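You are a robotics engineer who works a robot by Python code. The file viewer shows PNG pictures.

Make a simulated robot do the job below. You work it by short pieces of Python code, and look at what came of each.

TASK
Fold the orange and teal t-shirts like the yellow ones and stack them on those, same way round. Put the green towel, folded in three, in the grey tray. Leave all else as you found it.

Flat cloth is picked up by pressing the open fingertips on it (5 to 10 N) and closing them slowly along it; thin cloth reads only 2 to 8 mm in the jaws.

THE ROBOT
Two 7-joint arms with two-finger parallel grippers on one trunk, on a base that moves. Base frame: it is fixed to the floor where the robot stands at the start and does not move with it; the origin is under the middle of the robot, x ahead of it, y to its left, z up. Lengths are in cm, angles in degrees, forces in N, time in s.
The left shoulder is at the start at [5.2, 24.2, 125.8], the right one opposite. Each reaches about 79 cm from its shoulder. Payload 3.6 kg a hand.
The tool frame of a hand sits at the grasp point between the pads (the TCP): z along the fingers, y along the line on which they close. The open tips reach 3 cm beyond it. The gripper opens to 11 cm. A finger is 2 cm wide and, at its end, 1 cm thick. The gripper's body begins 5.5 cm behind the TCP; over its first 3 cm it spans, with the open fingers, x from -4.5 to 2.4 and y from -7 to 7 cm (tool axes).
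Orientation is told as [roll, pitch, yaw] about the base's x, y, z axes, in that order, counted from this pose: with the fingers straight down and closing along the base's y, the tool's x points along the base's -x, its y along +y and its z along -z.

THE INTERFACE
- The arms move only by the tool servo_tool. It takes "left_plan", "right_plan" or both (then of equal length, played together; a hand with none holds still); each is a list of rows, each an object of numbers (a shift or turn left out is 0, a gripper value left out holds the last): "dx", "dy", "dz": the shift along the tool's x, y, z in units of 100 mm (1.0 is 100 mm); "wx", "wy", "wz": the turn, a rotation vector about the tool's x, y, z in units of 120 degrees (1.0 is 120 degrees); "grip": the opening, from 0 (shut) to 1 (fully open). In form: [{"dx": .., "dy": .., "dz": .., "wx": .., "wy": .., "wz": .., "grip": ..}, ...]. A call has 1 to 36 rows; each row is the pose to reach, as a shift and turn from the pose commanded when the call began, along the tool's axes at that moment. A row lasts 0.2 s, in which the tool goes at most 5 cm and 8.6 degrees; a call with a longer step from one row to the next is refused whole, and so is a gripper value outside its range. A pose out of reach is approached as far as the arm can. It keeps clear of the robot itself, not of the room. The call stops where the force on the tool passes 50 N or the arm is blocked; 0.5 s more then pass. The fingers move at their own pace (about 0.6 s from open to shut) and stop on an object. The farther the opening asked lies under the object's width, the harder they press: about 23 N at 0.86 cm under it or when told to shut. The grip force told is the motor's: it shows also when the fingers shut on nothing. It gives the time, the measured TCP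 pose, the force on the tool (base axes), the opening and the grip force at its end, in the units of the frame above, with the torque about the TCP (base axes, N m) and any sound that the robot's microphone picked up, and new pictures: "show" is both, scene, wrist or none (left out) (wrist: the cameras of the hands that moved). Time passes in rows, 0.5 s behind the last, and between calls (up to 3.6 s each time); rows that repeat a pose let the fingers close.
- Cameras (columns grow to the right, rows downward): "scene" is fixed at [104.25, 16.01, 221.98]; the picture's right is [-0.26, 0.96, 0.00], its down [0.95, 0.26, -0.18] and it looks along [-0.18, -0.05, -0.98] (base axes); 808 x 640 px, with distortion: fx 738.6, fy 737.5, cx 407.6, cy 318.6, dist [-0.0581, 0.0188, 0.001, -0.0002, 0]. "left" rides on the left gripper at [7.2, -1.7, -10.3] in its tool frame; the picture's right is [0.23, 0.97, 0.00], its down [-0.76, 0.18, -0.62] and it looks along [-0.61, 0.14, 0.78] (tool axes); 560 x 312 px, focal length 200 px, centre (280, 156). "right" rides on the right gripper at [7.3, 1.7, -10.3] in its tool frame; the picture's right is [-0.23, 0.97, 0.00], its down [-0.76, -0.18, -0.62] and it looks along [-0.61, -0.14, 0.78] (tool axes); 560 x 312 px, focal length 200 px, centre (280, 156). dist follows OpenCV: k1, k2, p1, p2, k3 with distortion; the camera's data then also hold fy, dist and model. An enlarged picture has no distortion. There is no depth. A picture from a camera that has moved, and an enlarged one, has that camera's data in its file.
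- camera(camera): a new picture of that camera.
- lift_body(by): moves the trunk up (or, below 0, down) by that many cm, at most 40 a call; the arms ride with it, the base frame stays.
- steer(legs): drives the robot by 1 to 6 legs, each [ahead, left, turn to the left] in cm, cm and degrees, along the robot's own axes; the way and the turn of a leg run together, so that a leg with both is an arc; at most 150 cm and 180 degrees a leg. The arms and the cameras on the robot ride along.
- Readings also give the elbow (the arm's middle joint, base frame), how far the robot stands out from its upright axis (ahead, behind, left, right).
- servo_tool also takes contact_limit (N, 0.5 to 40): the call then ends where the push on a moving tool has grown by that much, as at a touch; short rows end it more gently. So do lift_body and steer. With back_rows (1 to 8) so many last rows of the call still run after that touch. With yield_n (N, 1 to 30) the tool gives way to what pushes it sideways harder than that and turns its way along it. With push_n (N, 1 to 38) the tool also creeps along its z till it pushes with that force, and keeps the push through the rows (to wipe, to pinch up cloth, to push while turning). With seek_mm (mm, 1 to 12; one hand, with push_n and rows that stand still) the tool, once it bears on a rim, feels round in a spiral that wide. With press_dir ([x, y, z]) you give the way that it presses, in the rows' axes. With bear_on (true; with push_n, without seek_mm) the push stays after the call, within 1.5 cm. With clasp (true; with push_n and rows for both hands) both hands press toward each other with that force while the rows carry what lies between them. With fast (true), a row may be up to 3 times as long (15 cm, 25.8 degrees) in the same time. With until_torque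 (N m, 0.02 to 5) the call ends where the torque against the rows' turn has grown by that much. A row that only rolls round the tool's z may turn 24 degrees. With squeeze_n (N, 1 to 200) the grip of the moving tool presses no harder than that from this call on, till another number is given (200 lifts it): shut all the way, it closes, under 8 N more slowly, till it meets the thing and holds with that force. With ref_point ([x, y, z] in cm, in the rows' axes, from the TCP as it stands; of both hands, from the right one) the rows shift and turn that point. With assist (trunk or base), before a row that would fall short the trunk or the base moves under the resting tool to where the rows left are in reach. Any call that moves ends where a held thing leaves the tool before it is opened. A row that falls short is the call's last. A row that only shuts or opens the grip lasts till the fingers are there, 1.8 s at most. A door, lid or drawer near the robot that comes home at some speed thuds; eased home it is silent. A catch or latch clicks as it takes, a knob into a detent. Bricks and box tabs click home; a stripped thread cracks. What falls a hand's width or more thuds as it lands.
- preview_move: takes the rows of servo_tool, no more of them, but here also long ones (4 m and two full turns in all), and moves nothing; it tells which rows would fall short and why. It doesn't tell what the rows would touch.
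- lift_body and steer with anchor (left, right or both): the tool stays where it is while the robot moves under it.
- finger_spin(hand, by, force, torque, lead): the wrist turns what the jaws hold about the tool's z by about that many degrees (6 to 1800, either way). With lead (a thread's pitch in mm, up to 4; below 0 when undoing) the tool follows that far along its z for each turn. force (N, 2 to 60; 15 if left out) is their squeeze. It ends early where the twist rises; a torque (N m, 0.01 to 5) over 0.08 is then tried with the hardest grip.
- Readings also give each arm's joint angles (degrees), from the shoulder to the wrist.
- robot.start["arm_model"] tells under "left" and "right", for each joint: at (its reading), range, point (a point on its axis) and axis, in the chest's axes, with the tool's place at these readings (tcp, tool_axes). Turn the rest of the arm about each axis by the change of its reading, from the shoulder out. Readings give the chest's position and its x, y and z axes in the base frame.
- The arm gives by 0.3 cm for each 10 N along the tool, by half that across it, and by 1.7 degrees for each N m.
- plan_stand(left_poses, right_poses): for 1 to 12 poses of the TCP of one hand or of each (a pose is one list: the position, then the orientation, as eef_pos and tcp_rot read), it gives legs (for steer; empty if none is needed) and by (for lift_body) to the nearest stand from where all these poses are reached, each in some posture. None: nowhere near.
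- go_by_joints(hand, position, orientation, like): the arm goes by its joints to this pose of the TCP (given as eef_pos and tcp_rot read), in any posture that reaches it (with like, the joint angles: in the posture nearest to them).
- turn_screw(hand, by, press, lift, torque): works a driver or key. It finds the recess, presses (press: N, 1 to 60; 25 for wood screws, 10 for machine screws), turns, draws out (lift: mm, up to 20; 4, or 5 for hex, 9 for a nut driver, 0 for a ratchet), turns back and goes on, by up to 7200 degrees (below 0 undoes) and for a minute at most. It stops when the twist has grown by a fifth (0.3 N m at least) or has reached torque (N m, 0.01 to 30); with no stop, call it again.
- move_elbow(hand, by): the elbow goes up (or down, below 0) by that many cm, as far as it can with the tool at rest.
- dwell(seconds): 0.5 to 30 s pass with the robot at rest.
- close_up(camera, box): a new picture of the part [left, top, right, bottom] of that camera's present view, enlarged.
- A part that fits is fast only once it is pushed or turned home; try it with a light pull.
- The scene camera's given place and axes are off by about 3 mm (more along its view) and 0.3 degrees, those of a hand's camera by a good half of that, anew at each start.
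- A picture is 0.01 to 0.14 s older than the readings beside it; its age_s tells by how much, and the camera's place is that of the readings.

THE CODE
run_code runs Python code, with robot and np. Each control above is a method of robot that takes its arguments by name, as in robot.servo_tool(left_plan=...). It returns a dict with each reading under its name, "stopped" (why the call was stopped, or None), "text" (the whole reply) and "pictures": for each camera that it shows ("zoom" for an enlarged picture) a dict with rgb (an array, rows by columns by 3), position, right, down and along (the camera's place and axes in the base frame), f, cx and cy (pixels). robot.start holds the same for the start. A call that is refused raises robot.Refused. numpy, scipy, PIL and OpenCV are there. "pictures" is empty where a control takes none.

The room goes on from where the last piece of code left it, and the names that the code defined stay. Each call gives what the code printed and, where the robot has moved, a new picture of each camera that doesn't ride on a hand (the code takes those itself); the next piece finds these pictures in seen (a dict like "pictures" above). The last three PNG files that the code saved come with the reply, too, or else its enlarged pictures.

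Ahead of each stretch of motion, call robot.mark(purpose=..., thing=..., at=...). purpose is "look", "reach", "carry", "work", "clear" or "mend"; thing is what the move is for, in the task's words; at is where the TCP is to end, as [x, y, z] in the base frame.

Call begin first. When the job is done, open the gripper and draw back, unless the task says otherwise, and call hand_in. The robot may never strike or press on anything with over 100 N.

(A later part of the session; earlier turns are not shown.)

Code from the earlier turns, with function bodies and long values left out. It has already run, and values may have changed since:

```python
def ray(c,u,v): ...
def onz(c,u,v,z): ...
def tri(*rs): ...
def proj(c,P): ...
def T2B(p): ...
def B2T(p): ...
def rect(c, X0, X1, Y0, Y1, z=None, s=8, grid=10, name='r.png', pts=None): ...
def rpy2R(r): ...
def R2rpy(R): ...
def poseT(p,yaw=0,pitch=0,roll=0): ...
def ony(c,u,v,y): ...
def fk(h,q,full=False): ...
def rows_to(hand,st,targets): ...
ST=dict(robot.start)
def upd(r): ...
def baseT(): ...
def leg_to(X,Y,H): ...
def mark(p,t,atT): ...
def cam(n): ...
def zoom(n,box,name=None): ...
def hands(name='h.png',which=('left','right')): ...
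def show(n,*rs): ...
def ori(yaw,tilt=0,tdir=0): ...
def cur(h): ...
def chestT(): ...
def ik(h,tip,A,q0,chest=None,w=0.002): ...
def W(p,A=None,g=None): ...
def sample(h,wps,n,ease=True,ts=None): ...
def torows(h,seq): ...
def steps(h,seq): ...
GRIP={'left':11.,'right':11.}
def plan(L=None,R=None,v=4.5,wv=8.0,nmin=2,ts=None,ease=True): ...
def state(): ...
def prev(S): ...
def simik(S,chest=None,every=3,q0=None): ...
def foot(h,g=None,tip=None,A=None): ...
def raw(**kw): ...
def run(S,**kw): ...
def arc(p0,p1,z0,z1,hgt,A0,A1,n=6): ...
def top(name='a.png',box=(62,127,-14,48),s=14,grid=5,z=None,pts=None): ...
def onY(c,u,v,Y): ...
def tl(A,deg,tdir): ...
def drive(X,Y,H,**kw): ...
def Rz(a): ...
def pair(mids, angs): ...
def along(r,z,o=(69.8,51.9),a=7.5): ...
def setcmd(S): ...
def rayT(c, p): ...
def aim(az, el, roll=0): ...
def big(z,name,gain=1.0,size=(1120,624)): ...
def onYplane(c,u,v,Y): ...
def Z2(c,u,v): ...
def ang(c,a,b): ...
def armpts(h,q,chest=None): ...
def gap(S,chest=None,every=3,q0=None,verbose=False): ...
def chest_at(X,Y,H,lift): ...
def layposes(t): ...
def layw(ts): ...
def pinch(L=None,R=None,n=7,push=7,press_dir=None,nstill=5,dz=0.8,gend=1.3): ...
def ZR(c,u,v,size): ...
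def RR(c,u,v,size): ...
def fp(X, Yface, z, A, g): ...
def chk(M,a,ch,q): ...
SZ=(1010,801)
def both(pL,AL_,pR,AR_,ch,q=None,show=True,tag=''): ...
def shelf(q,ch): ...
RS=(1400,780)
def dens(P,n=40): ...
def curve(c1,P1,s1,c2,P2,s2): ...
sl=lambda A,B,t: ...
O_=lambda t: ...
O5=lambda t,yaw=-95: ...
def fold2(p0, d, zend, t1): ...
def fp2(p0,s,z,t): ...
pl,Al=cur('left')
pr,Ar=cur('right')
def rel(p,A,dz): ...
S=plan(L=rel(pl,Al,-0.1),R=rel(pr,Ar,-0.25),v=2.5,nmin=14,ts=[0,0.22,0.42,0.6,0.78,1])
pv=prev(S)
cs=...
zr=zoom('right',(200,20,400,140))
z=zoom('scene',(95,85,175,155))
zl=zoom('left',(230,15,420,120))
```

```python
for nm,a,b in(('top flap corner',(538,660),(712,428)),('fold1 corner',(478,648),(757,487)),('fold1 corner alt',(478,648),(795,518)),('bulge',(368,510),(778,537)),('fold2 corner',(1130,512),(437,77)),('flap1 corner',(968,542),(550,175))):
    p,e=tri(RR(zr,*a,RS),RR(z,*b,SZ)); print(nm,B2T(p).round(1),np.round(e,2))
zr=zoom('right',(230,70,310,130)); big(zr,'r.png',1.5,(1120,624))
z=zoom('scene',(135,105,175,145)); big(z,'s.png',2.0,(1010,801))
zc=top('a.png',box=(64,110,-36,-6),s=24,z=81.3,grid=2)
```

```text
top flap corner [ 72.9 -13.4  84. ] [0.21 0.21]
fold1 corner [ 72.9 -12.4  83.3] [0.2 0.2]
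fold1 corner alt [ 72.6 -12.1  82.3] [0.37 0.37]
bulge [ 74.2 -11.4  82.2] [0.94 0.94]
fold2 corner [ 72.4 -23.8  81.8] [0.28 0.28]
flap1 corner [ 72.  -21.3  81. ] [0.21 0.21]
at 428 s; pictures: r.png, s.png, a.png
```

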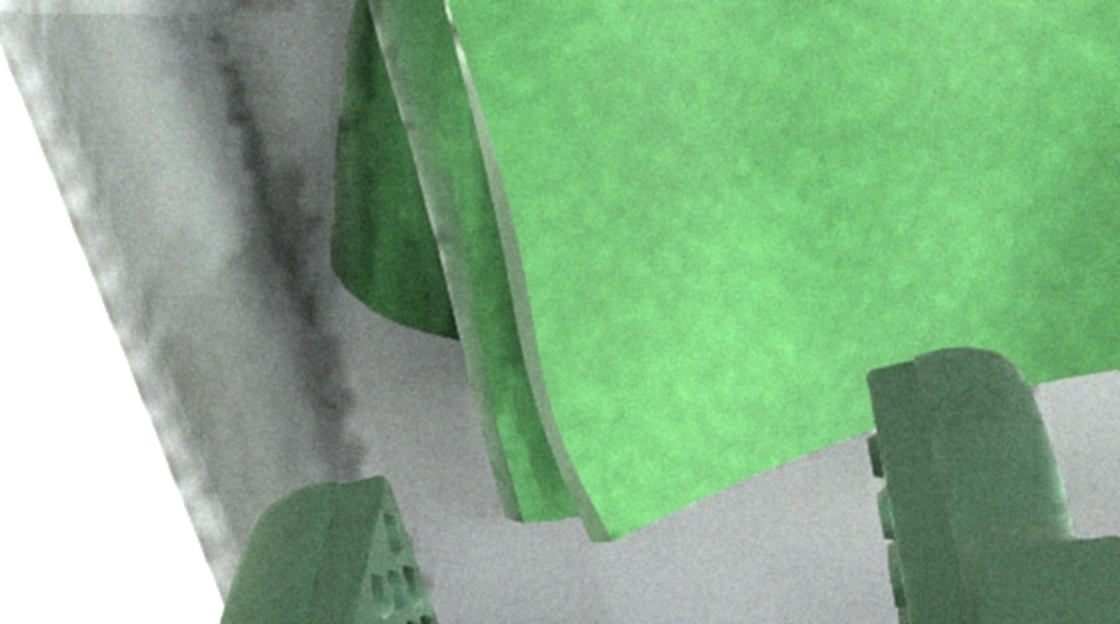

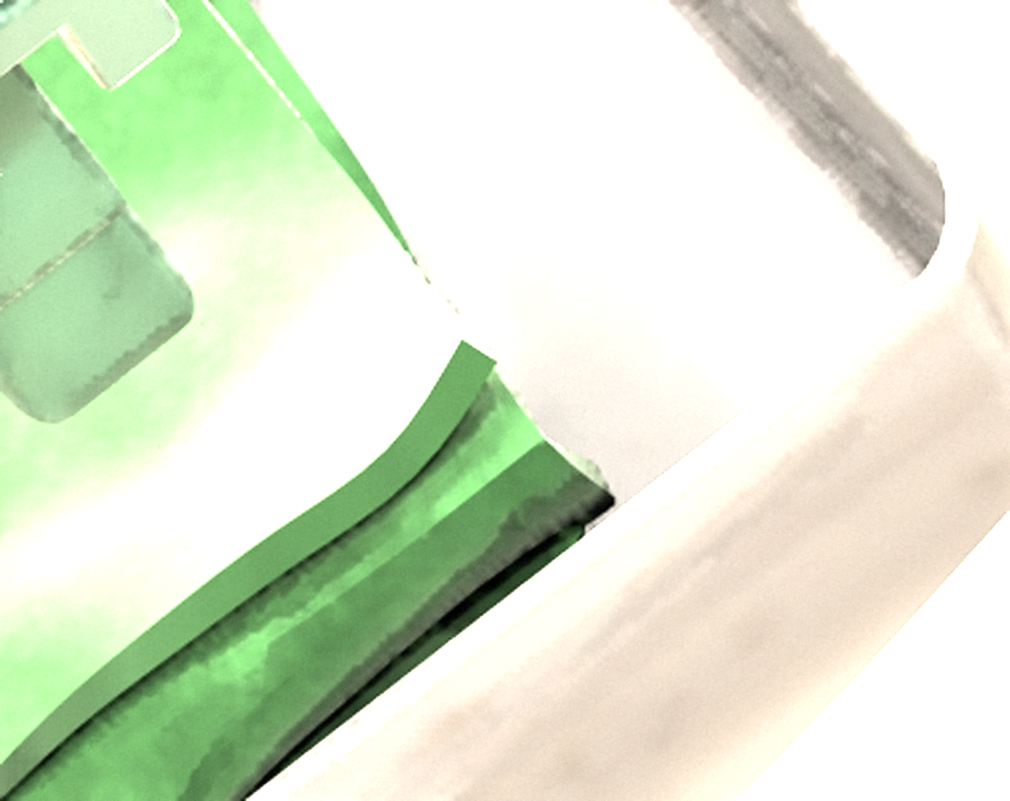

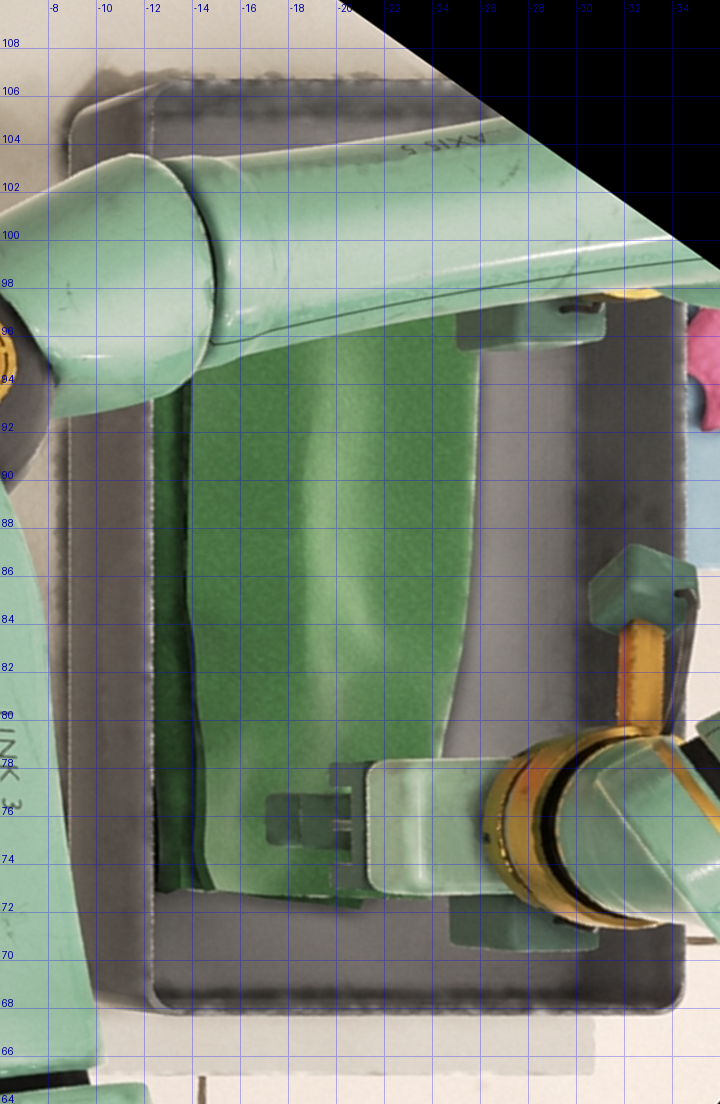

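```python
X,Y,H=baseT()
for lf in(-8,-13,-15):
    ch=chest_at(X,Y,H,lf); q=None
    for yl,yr,zz,t in((-24.6,-22.3,81,7),(-22.2,-19.9,81,17),(-17,-16.5,95,8),(-23.6,-23.6,82.4,15),(-26.8,-26.8,82.2,4)):
        q=both((98,yl,zz),tl(ori(-182.5),t,90),(76,yr,zz),tl(ori(-186),t,90),ch,q,tag=str((lf,yl,zz)))
```

```text
(-8, -24.6, 81) l [  81    9  -82   45  105 -106  -80] e0.0/0.0 el[ 85  -2 108] | r [  85    9 -102   93 -125   85   35] e0.0/0.0 el[ 58 -46 110] gap 7.1
(-8, -22.2, 81) l [  81    4  -85   37  107 -115  -78] e0.0/0.0 el[ 84  -4 109] | r [  81   11  -97   93 -120   80   32] e0.0/0.0 el[ 56 -47 108] gap 7.1
(-8, -17, 95) l [  96   29  -87   76  128 -123  -60] e0.0/0.0 el[ 90   8 116] | r [  99    3  -92   98 -116   97   39] e0.0/0.0 el[ 60 -44 118] gap 7.3
(-8, -23.6, 82.4) l [  85    3  -92   36  114 -111  -79] e0.0/0.0 el[ 84  -5 110] | r [  84   15  -97   95 -118   82   29] e0.0/0.0 el[ 55 -49 109] gap 7.3
(-8, -26.8, 82.2) l [  84    7  -89   42  110 -100  -83] e0.0/0.0 el[ 85  -3 110] | r [  89   14 -103   95 -124   87   31] e0.0/0.0 el[ 56 -48 112] gap 7.3
(-13, -24.6, 81) l [  87   15  -81   61  112 -115  -67] e0.0/0.0 el[ 89   0 105] | r [  93   11  -98  102 -124   91   38] e0.0/0.0 el[ 59 -48 107] gap 7.1
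(-13, -22.2, 81) l [  89   12  -86   56  118 -125  -63] e0.0/0.0 el[ 88  -2 106] | r [  88   13  -94  101 -120   86   36] e0.0/0.0 el[ 58 -49 105] gap 7.1
(-13, -17, 95) l [ 105   31  -87   82  137 -129  -52] e0.0/0.0 el[ 92   8 114] | r [ 107    3  -87  102 -113  102   41] e0.0/0.0 el[ 62 -45 115] gap 7.3
(-13, -23.6, 82.4) l [  92   11  -90   55  121 -121  -65] e0.0/0.0 el[ 88  -2 107] | r [  91   17  -94  103 -118   87   33] e0.0/0.0 el[ 57 -51 107] gap 7.3
(-13, -26.8, 82.2) l [  91   14  -85   58  114 -109  -70] e0.0/0.0 el[ 89  -1 107] | r [  97   15  -99  103 -123   93   34] e0.0/0.0 el[ 58 -50 109] gap 7.3
(-15, -24.6, 81) l [  90   17  -81   66  115 -118  -63] e0.0/0.0 el[ 90   1 104] | r [  96   11  -97  104 -123   93   39] e0.0/0.0 el[ 60 -49 106] gap 7.1
(-15, -22.2, 81) l [  93   14  -87   61  123 -127  -58] e0.0/0.0 el[ 90  -1 105] | r [  91   13  -92  104 -120   88   38] e0.0/0.0 el[ 59 -49 104] gap 7.1
(-15, -17, 95) l [ 109   32  -87   84  141 -131  -50] e0.0/0.0 el[ 93   8 113] | r [ 110    3  -85  102 -112  105   41] e0.0/0.0 el[ 62 -45 114] gap 7.3
(-15, -23.6, 82.4) l [  96   13  -90   60  125 -124  -60] e0.0/0.0 el[ 90  -2 106] | r [  94   18  -92  105 -118   90   34] e0.0/0.0 el[ 57 -51 105] gap 7.3
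(-15, -26.8, 82.2) l [  93   15  -84   63  116 -113  -66] e0.0/0.0 el[ 90  -1 106] | r [ 100   16  -98  106 -122   95   35] e0.0/0.0 el[ 58 -51 108] gap 7.3
at 428 s; pictures: none, as the robot has not moved
```

```python
state()
top('a.png', box=(62,110,-36,0), s=20, z=82)
hands('b.png')
```

```text
left tip [ 97.73 -14.92  90.35] yaw -179 z [ 0.   -0.03 -1.  ] open 3.24 gf 0.1 F [ 0.   0.  -0.3] q [  84   38  -78   88  114 -111  -62] elb [ 90.  14. 112.]
right tip [ 75.83 -14.68  90.29] yaw -179 z [ 0.   -0.01 -1.  ] open 3.29 gf 0.0 F [-0.6 -0.4  0.5] q [  98   -5  -99   95 -122   98   37] elb [ 62. -40. 117.]
base [ 39.7  -3.5 -32.5] chest [ 44.7  -6.5 118.2] t 428.2 stopped None
at 428 s; pictures: a.png, b.png
```

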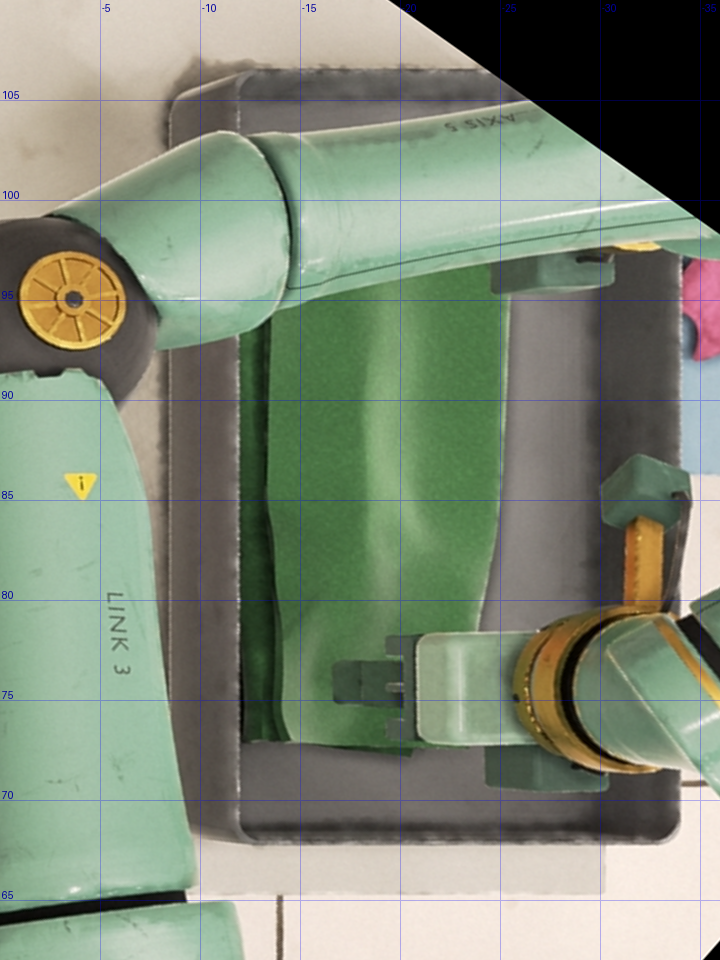

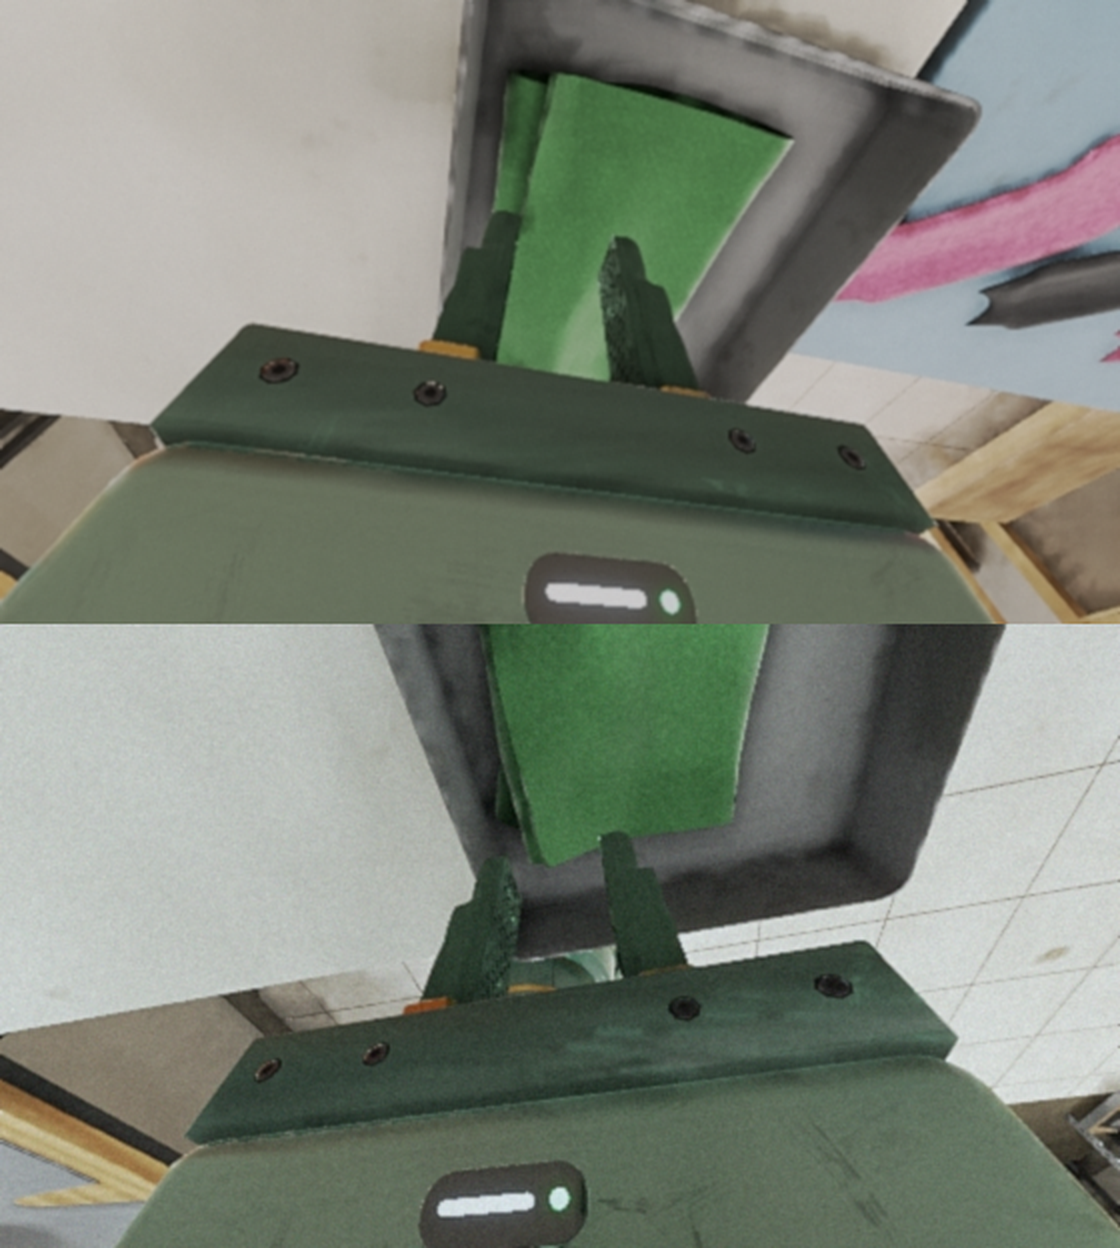

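```python
zr=zoom('right',(220,20,420,140)); big(zr,'a.png',1.3,(1200,720))
c=cam('scene'); uv=proj(c,T2B([[68,-8,82],[68,-32,82],[84,-8,82],[84,-32,82]]))
b=[uv[:,0].min(),uv[:,1].min(),uv[:,0].max(),uv[:,1].max()]; print(b)
zs=zoom('scene',b); rect(zs,66,84,-32,-8,z=82,s=45,grid=2,name='b.png')
zl=zoom('left',(230,10,420,130)); big(zl,'c.png',1.3,(1200,758))
```

```text
[np.float64(61.02041401626383), np.float64(50.348336815346954), np.float64(191.09664172986996), np.float64(177.82568240575748)]
at 428 s; pictures: a.png, b.png, c.png
```

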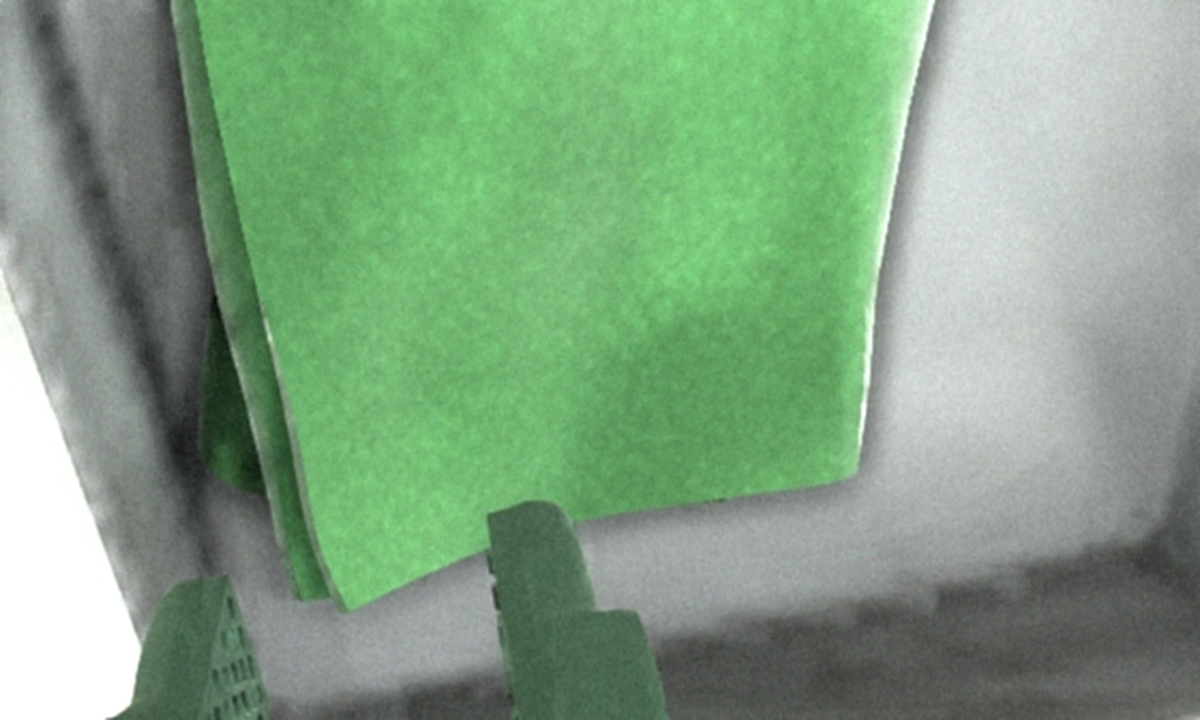

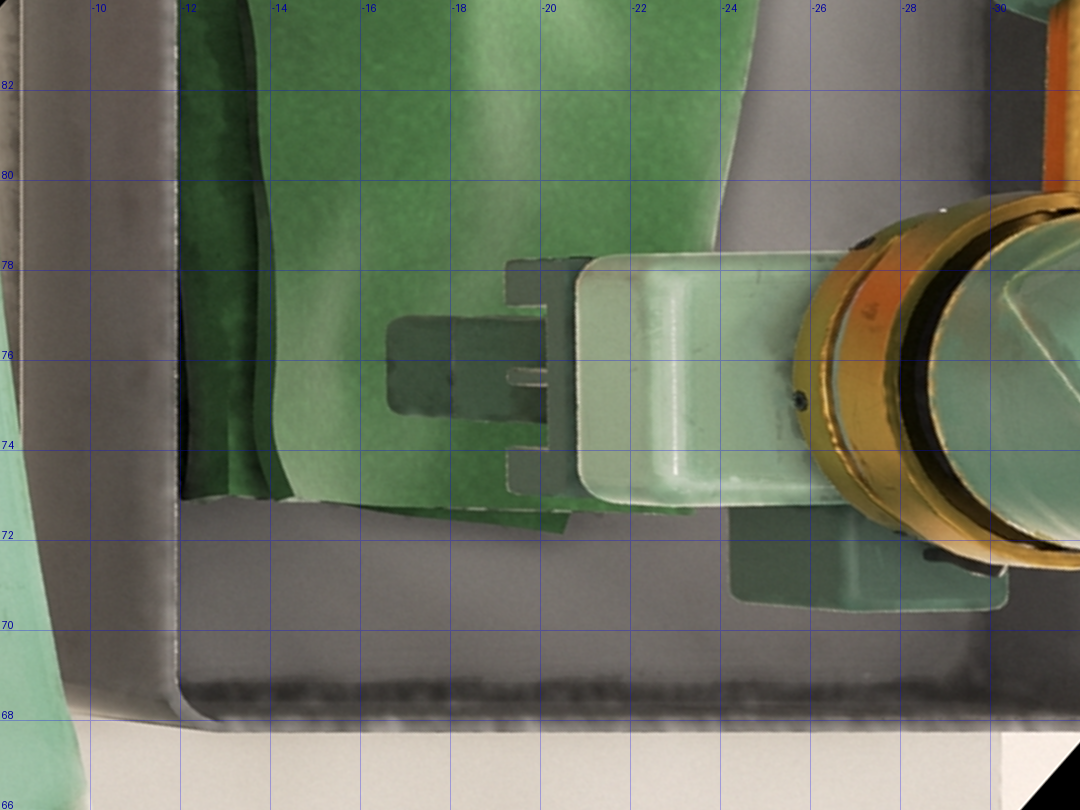

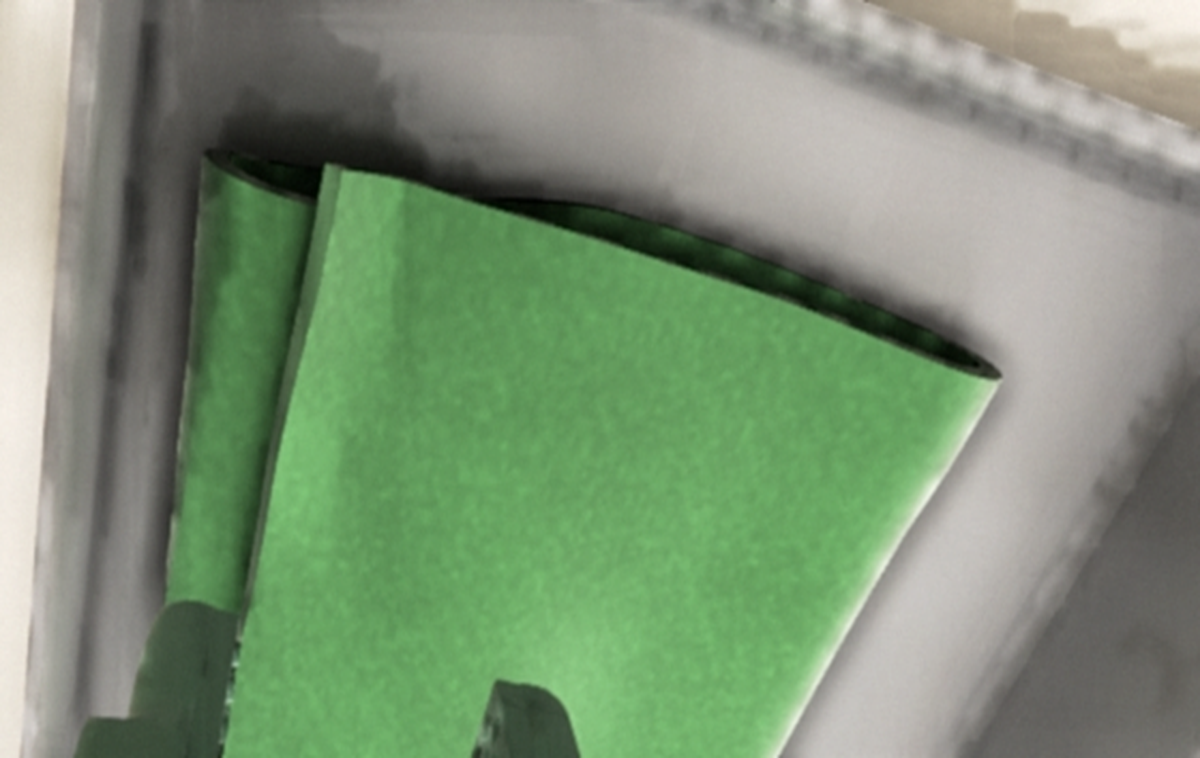

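```python
cl,cr=cam('left'),cam('right')
for z in (80.9,81.3):
    print('z',z)
    for u,v in [(793,140),(760,200),(725,255),(690,312)]:
        print(' L',B2T(onz(cl,u/2,v/2,z)).round(1))
    for u,v in [(733,820),(738,760),(750,700),(766,630)]:
        print(' R',B2T(onz(cr,u/2,(v-624)/2,z)).round(1))
AL1=tl(ori(-182.5),7,90); AR1=tl(ori(-186),7,90)
S=plan(L=[W([98,-22.5,88.5],AL1,6),W([98,-24.6,84.5],AL1,6)],R=[W([76,-20.6,88.5],AR1,6),W([76,-22.3,84.5],AR1,6)],v=2.2)
print(len(S['left']),prev(S)); print(gap(S)); simik(S,every=4)
print(ST['left_force'] if 'left_force' in ST else [k for k in ST])
```

```text
z 80.9
 L [101.9 -27.4  80.9]
 L [ 98.4 -27.5  80.9]
 L [ 94.4 -27.3  80.9]
 L [ 89.4 -27.2  80.9]
 R [ 71.8 -24.4  80.9]
 R [ 75.2 -24.5  80.9]
 R [ 78.  -24.9  80.9]
 R [ 80.7 -25.4  80.9]
z 81.3
 L [102.  -27.1  81.3]
 L [ 98.5 -27.2  81.3]
 L [ 94.6 -27.1  81.3]
 L [ 89.7 -27.   81.3]
 R [ 72.  -24.3  81.3]
 R [ 75.3 -24.3  81.3]
 R [ 78.1 -24.7  81.3]
 R [ 80.8 -25.2  81.3]
9 every row is in reach
[6.8, 7.1, 7.1, 7.1]
l 0 [ 98. -15.  90.] [  84   37  -78   86  114 -111  -63] err 0.0 0.0 elb [ 90.  13. 112.]
l 4 [ 98. -22.  89.] [  86   18  -81   63  115 -117  -67] err 0.0 0.0 elb [ 88.   3. 112.]
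l 8 [ 98. -25.  84.] [  83   10  -82   50  109 -111  -75] err 0.0 0.0 elb [ 86.  -1. 110.]
r 0 [ 76. -15.  90.] [  98   -4  -99   95 -122   98   37] err 0.0 0.0 elb [ 62. -40. 117.]
r 4 [ 76. -21.  89.] [  93    8  -97   99 -121   92   36] err 0.0 0.0 elb [ 59. -46. 114.]
r 8 [ 76. -22.  84.] [  89   10 -100   97 -123   88   35] err 0.0 0.0 elb [ 58. -47. 112.]
['stopped', 'text', 'time', 'left_eef_pos', 'left_tcp_rot', 'left_contact_force', 'left_moment', 'left_opening', 'left_grip_force', 'left_joint angles', 'left_elbow', 'right_eef_pos', 'right_tcp_rot', 'right_contact_force', 'right_moment', 'right_opening', 'right_grip_force', 'right_joint angles', 'right_elbow', 'trunk travel left (down, up)', 'robot x, y, heading', 'stands out', 'chest position', 'chest axes', 'pictures', 'arm_model', "left joints allow a turn about the tool's z of", "right joints allow a turn about the tool's z of", 'left_mean force', 'right_mean force', 'left hand out of reach, approached as far as the arm can']
at 428 s; pictures: scene
```

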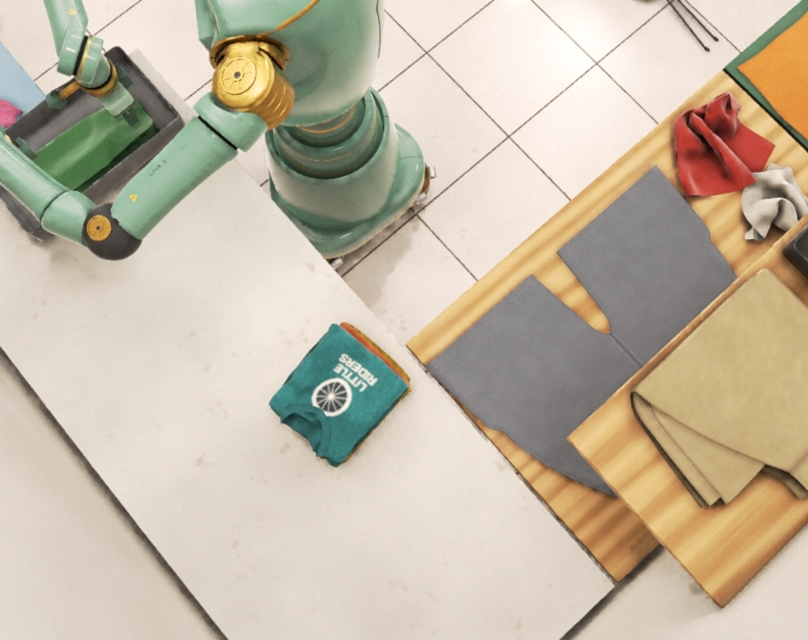

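```python
mark('mend','green towel',[87,-23.5,86.5])
S=plan(L=[W([97.8,-22.3,88.3],AL1,6),W([97.8,-24.7,83.6],AL1,6)],R=[W([76,-20.2,88.3],AR1,6),W([76,-22.2,83.9],AR1,6)],v=2.2)
r=run(S); state()
cl,cr=hands('a.png')
```

```text
left tip [ 97.85 -24.61  83.5 ] yaw 177 z [-0.    0.12 -0.99] open 5.88 gf 0.0 F [ 0.2 -0.1 -0.2] q [  82   10  -81   49  107 -110  -76] elb [ 86.  -1. 109.]
right tip [ 76.01 -22.26  83.91] yaw 174 z [ 0.    0.12 -0.99] open 6.0 gf 0.0 F [-0.6 -0.4  0.5] q [  88   10 -100   97 -124   88   35] elb [ 58. -47. 112.]
base [ 39.7  -3.5 -32.5] chest [ 44.7  -6.5 118.2] t 431.0 stopped None
at 431 s; pictures: scene, a.png
```

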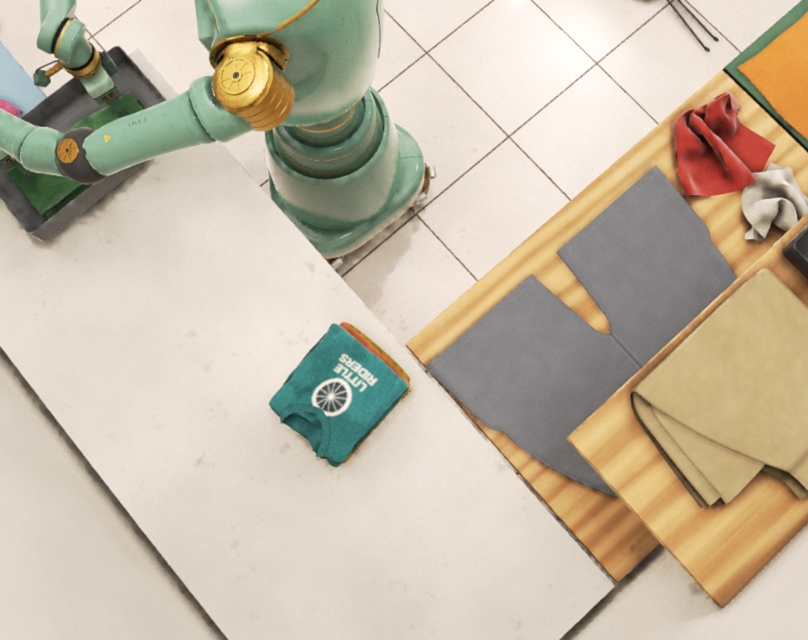

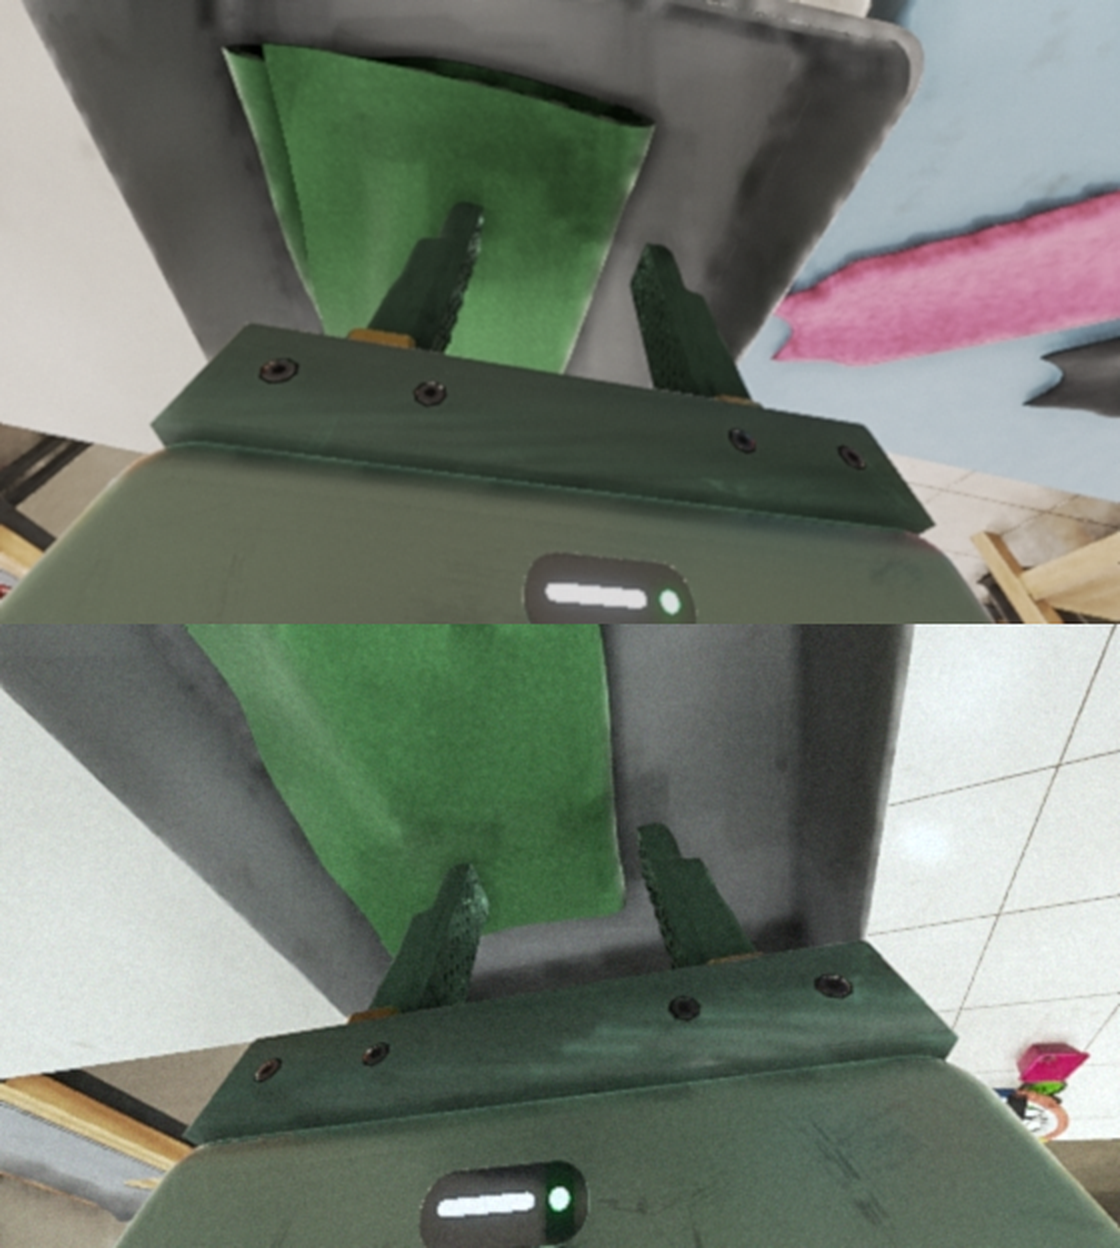

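```python
for z in (80.9,81.3):
    print('z',z)
    for u,v in [(655,125),(628,200),(603,270),(570,370)]:
        print(' L',B2T(onz(cl,u/2,v/2,z)).round(1))
    for u,v in [(623,908),(617,840),(612,760),(603,630)]:
        print(' R',B2T(onz(cr,u/2,(v-624)/2,z)).round(1))
print('rim L',[B2T(onz(cl,u/2,v/2,85.5)).round(1) for u,v in[(850,190),(790,280)]])
print('rim R',[B2T(onz(cr,u/2,(v-624)/2,85.5)).round(1) for u,v in[(890,700),(868,900)]])
zl=zoom('left',(200,10,380,110)); big(zl,'a.png',1.5,(1200,667))
zr=zoom('right',(170,70,370,180)); big(zr,'b.png',1.3,(1200,660))
```

```text
z 80.9
 L [102.  -27.1  80.9]
 L [ 99.1 -26.9  80.9]
 L [ 95.6 -26.7  80.9]
 L [ 88.8 -26.5  80.9]
 R [ 71.4 -23.6  80.9]
 R [ 75.1 -24.2  80.9]
 R [ 78.3 -24.8  80.9]
 R [ 82.2 -25.5  80.9]
z 81.3
 L [102.1 -27.   81.3]
 L [ 99.3 -26.9  81.3]
 L [ 95.9 -26.7  81.3]
 L [ 89.2 -26.5  81.3]
 R [ 71.7 -23.6  81.3]
 R [ 75.3 -24.2  81.3]
 R [ 78.5 -24.8  81.3]
 R [ 82.3 -25.5  81.3]
rim L [array([102.4, -32. ,  85.5]), array([ 99.5, -32. ,  85.5])]
rim R [array([ 79.1, -31.6,  85.5]), array([ 73.2, -31.8,  85.5])]
at 431 s; pictures: a.png, b.png
```

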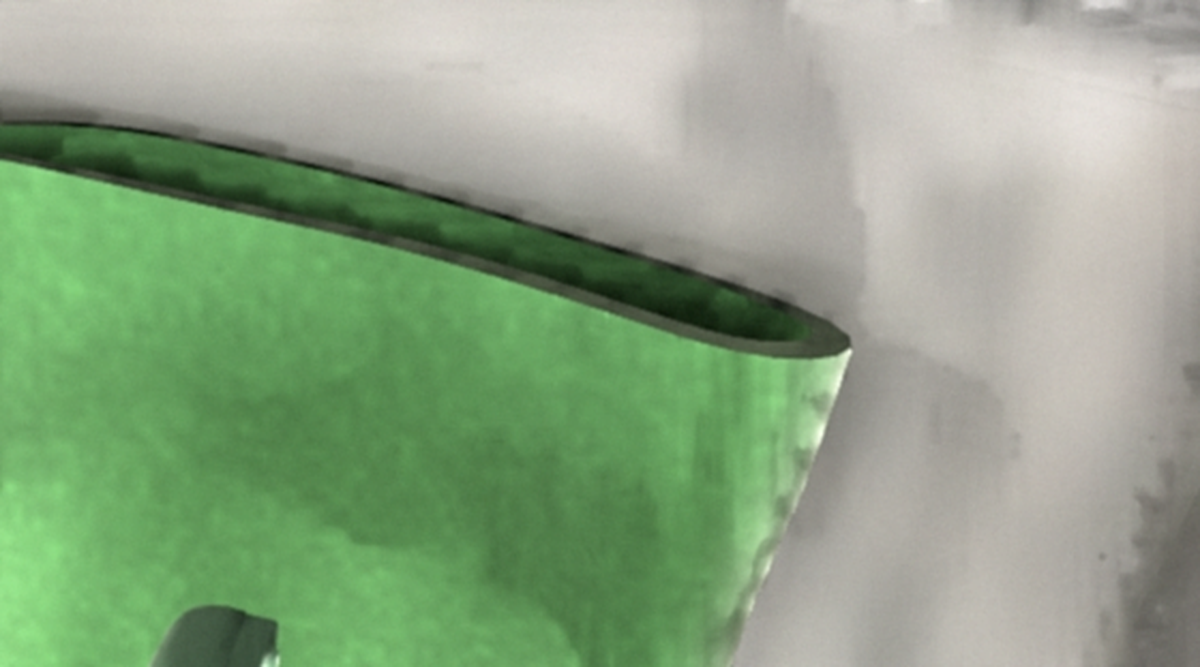

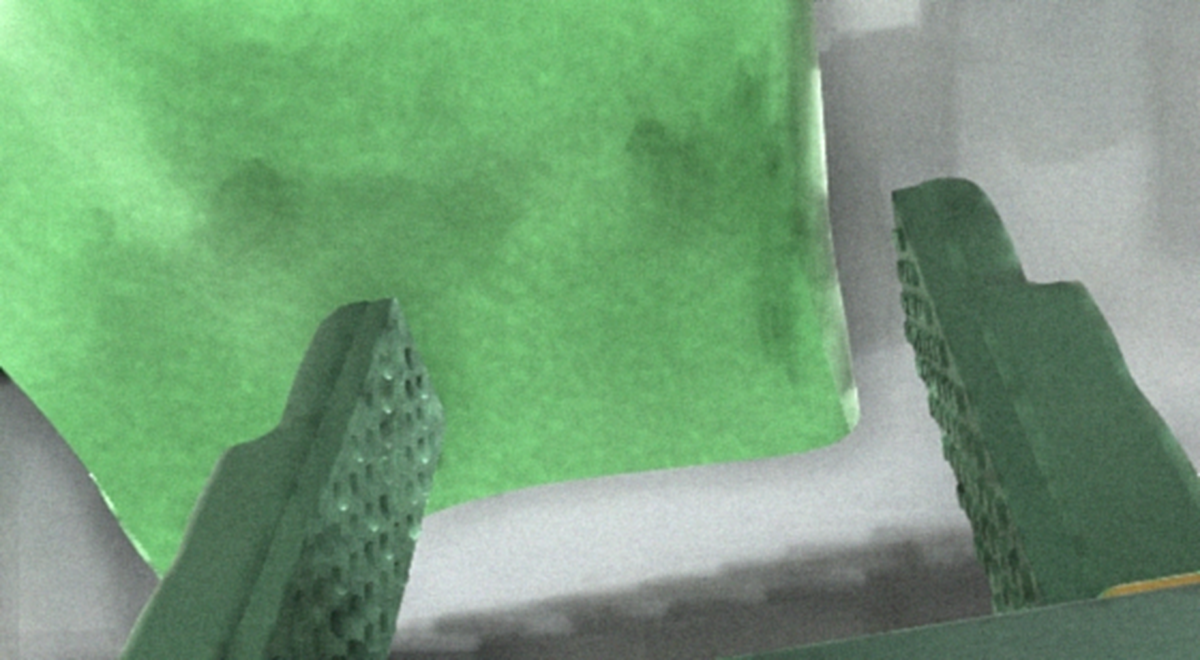

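```python
mark('mend','green towel',[87,-21.3,84])
S=plan(L=[W([97.8,-24.4,82.2],AL1,6)],R=[W([76,-22.0,82.3],AR1,6)],v=1.0,nmin=2)
r=run(S)
def pinch_t(shifts,t0,t1,yaws,n=8,push=9,nstill=6,dz=0.6,gend=1.9):
    kw={}
    for h,sh in shifts.items():
        p,A=cur(h);g0=GRIP[h];seq=[]
        pd=p+np.array([0,0,-dz]); shv=np.array([sh[0],sh[1],0.])
        A0=tl(ori(yaws[h]),t0,90)
        hd=(g0+1)*np.sin(np.radians(t0))
        for i in range(nstill): seq.append((pd,A0,g0))
        for t in np.arange(1,n+1)/n:
            g=g0+(gend-g0)*t; ti=min(t1,np.degrees(np.arcsin(hd/(g+1))))
            seq.append((pd+shv*(g0-g)/g0,tl(ori(yaws[h]),ti,90),g))
        seq+=[(pd+shv*0.82,tl(ori(yaws[h]),t1,90),0.)]*3
        kw[h+'_plan']=torows(h,seq)
    p,A=cur('left')
    kw['press_dir']=[float(x) for x in A.T@np.array([0,0,-1.])]
    return raw(push_n=push,**kw)
r=pinch_t({'left':(0.1,2.4),'right':(0.25,2.4)},7,16,{'left':-182.5,'right':-186})
state()
cl,cr=hands('a.png')
```

```text
left tip [ 97.75 -22.67  80.77] yaw 177 z [ 0.01  0.28 -0.96] open 1.25 gf 21.5 F [-1.4 -1.9  9.9] q [  80    3  -83   36  105 -114  -78] elb [ 84.  -4. 108.]
right tip [ 76.22 -20.1   81.23] yaw 174 z [ 0.01  0.28 -0.96] open 1.08 gf 20.6 F [ 0.5 -2.3  8.9] q [  81   12  -97   93 -121   80   32] elb [ 57. -47. 108.]
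base [ 39.7  -3.5 -32.5] chest [ 44.6  -6.5 118.2] t 435.7 stopped None
at 436 s; pictures: scene, a.png
```

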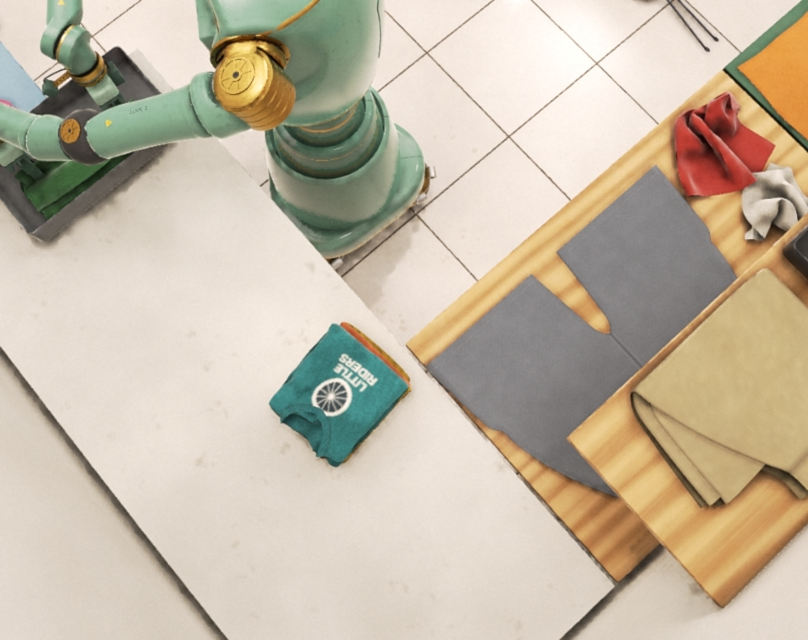

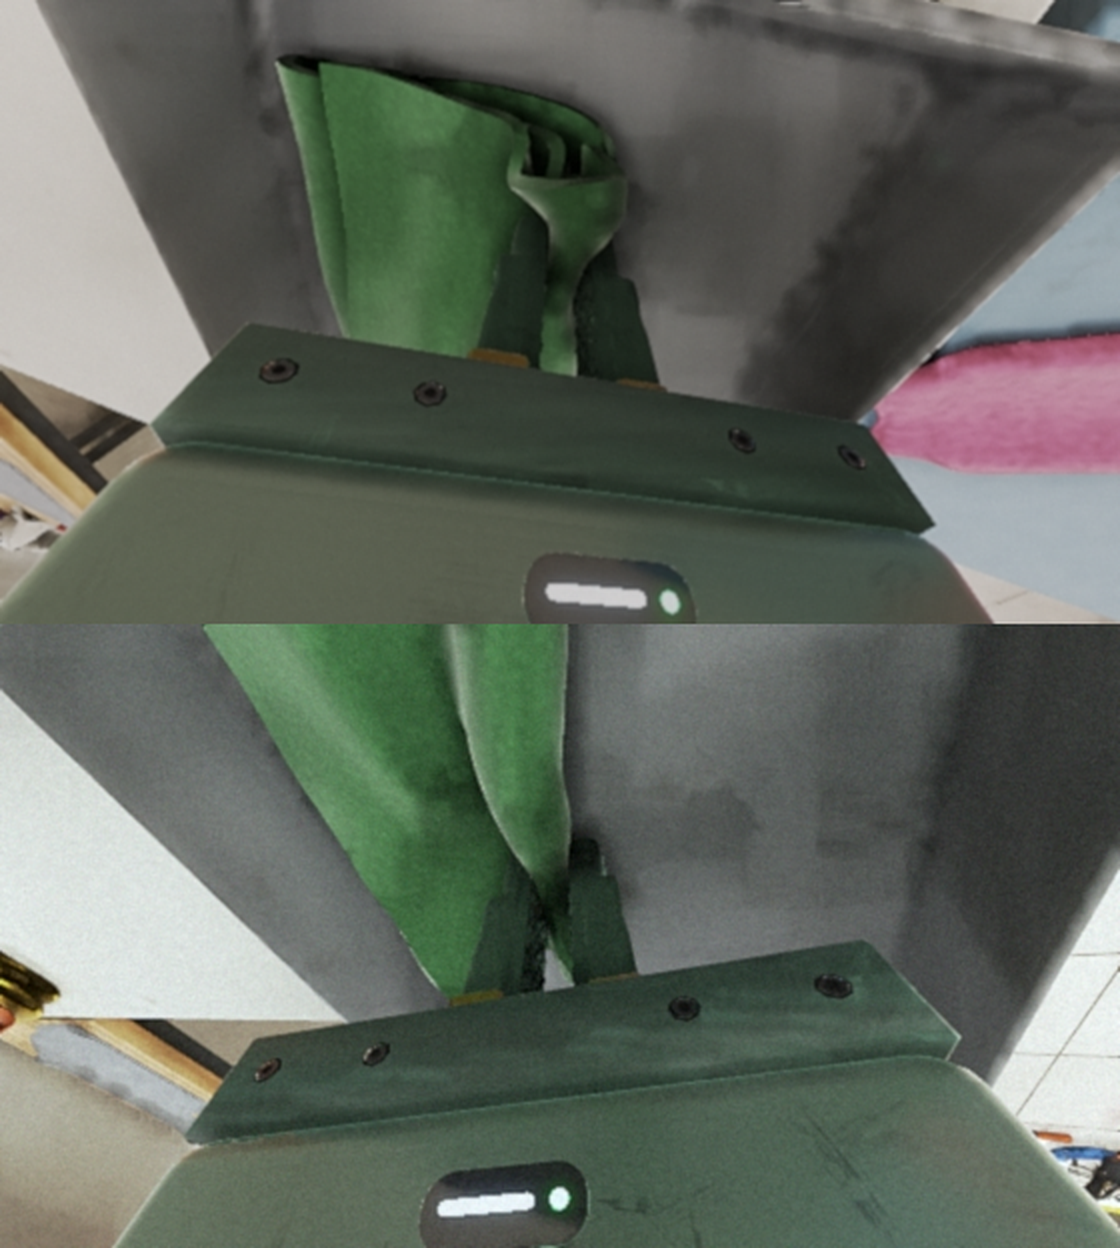

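```python
zl=zoom('left',(200,20,360,130)); big(zl,'a.png',1.9,(1200,825))
zr=zoom('right',(180,60,360,200)); big(zr,'b.png',1.7,(1080,840))
c=cam('scene'); uv=proj(c,T2B([[66,-8,82],[66,-32,82],[90,-8,82],[90,-32,82]]))
b=[uv[:,0].min(),uv[:,1].min(),uv[:,0].max(),uv[:,1].max()]
zs=zoom('scene',b); rect(zs,66,90,-32,-8,z=82,s=40,grid=2,name='c.png')
```

```text
at 436 s; pictures: a.png, b.png, c.png
```

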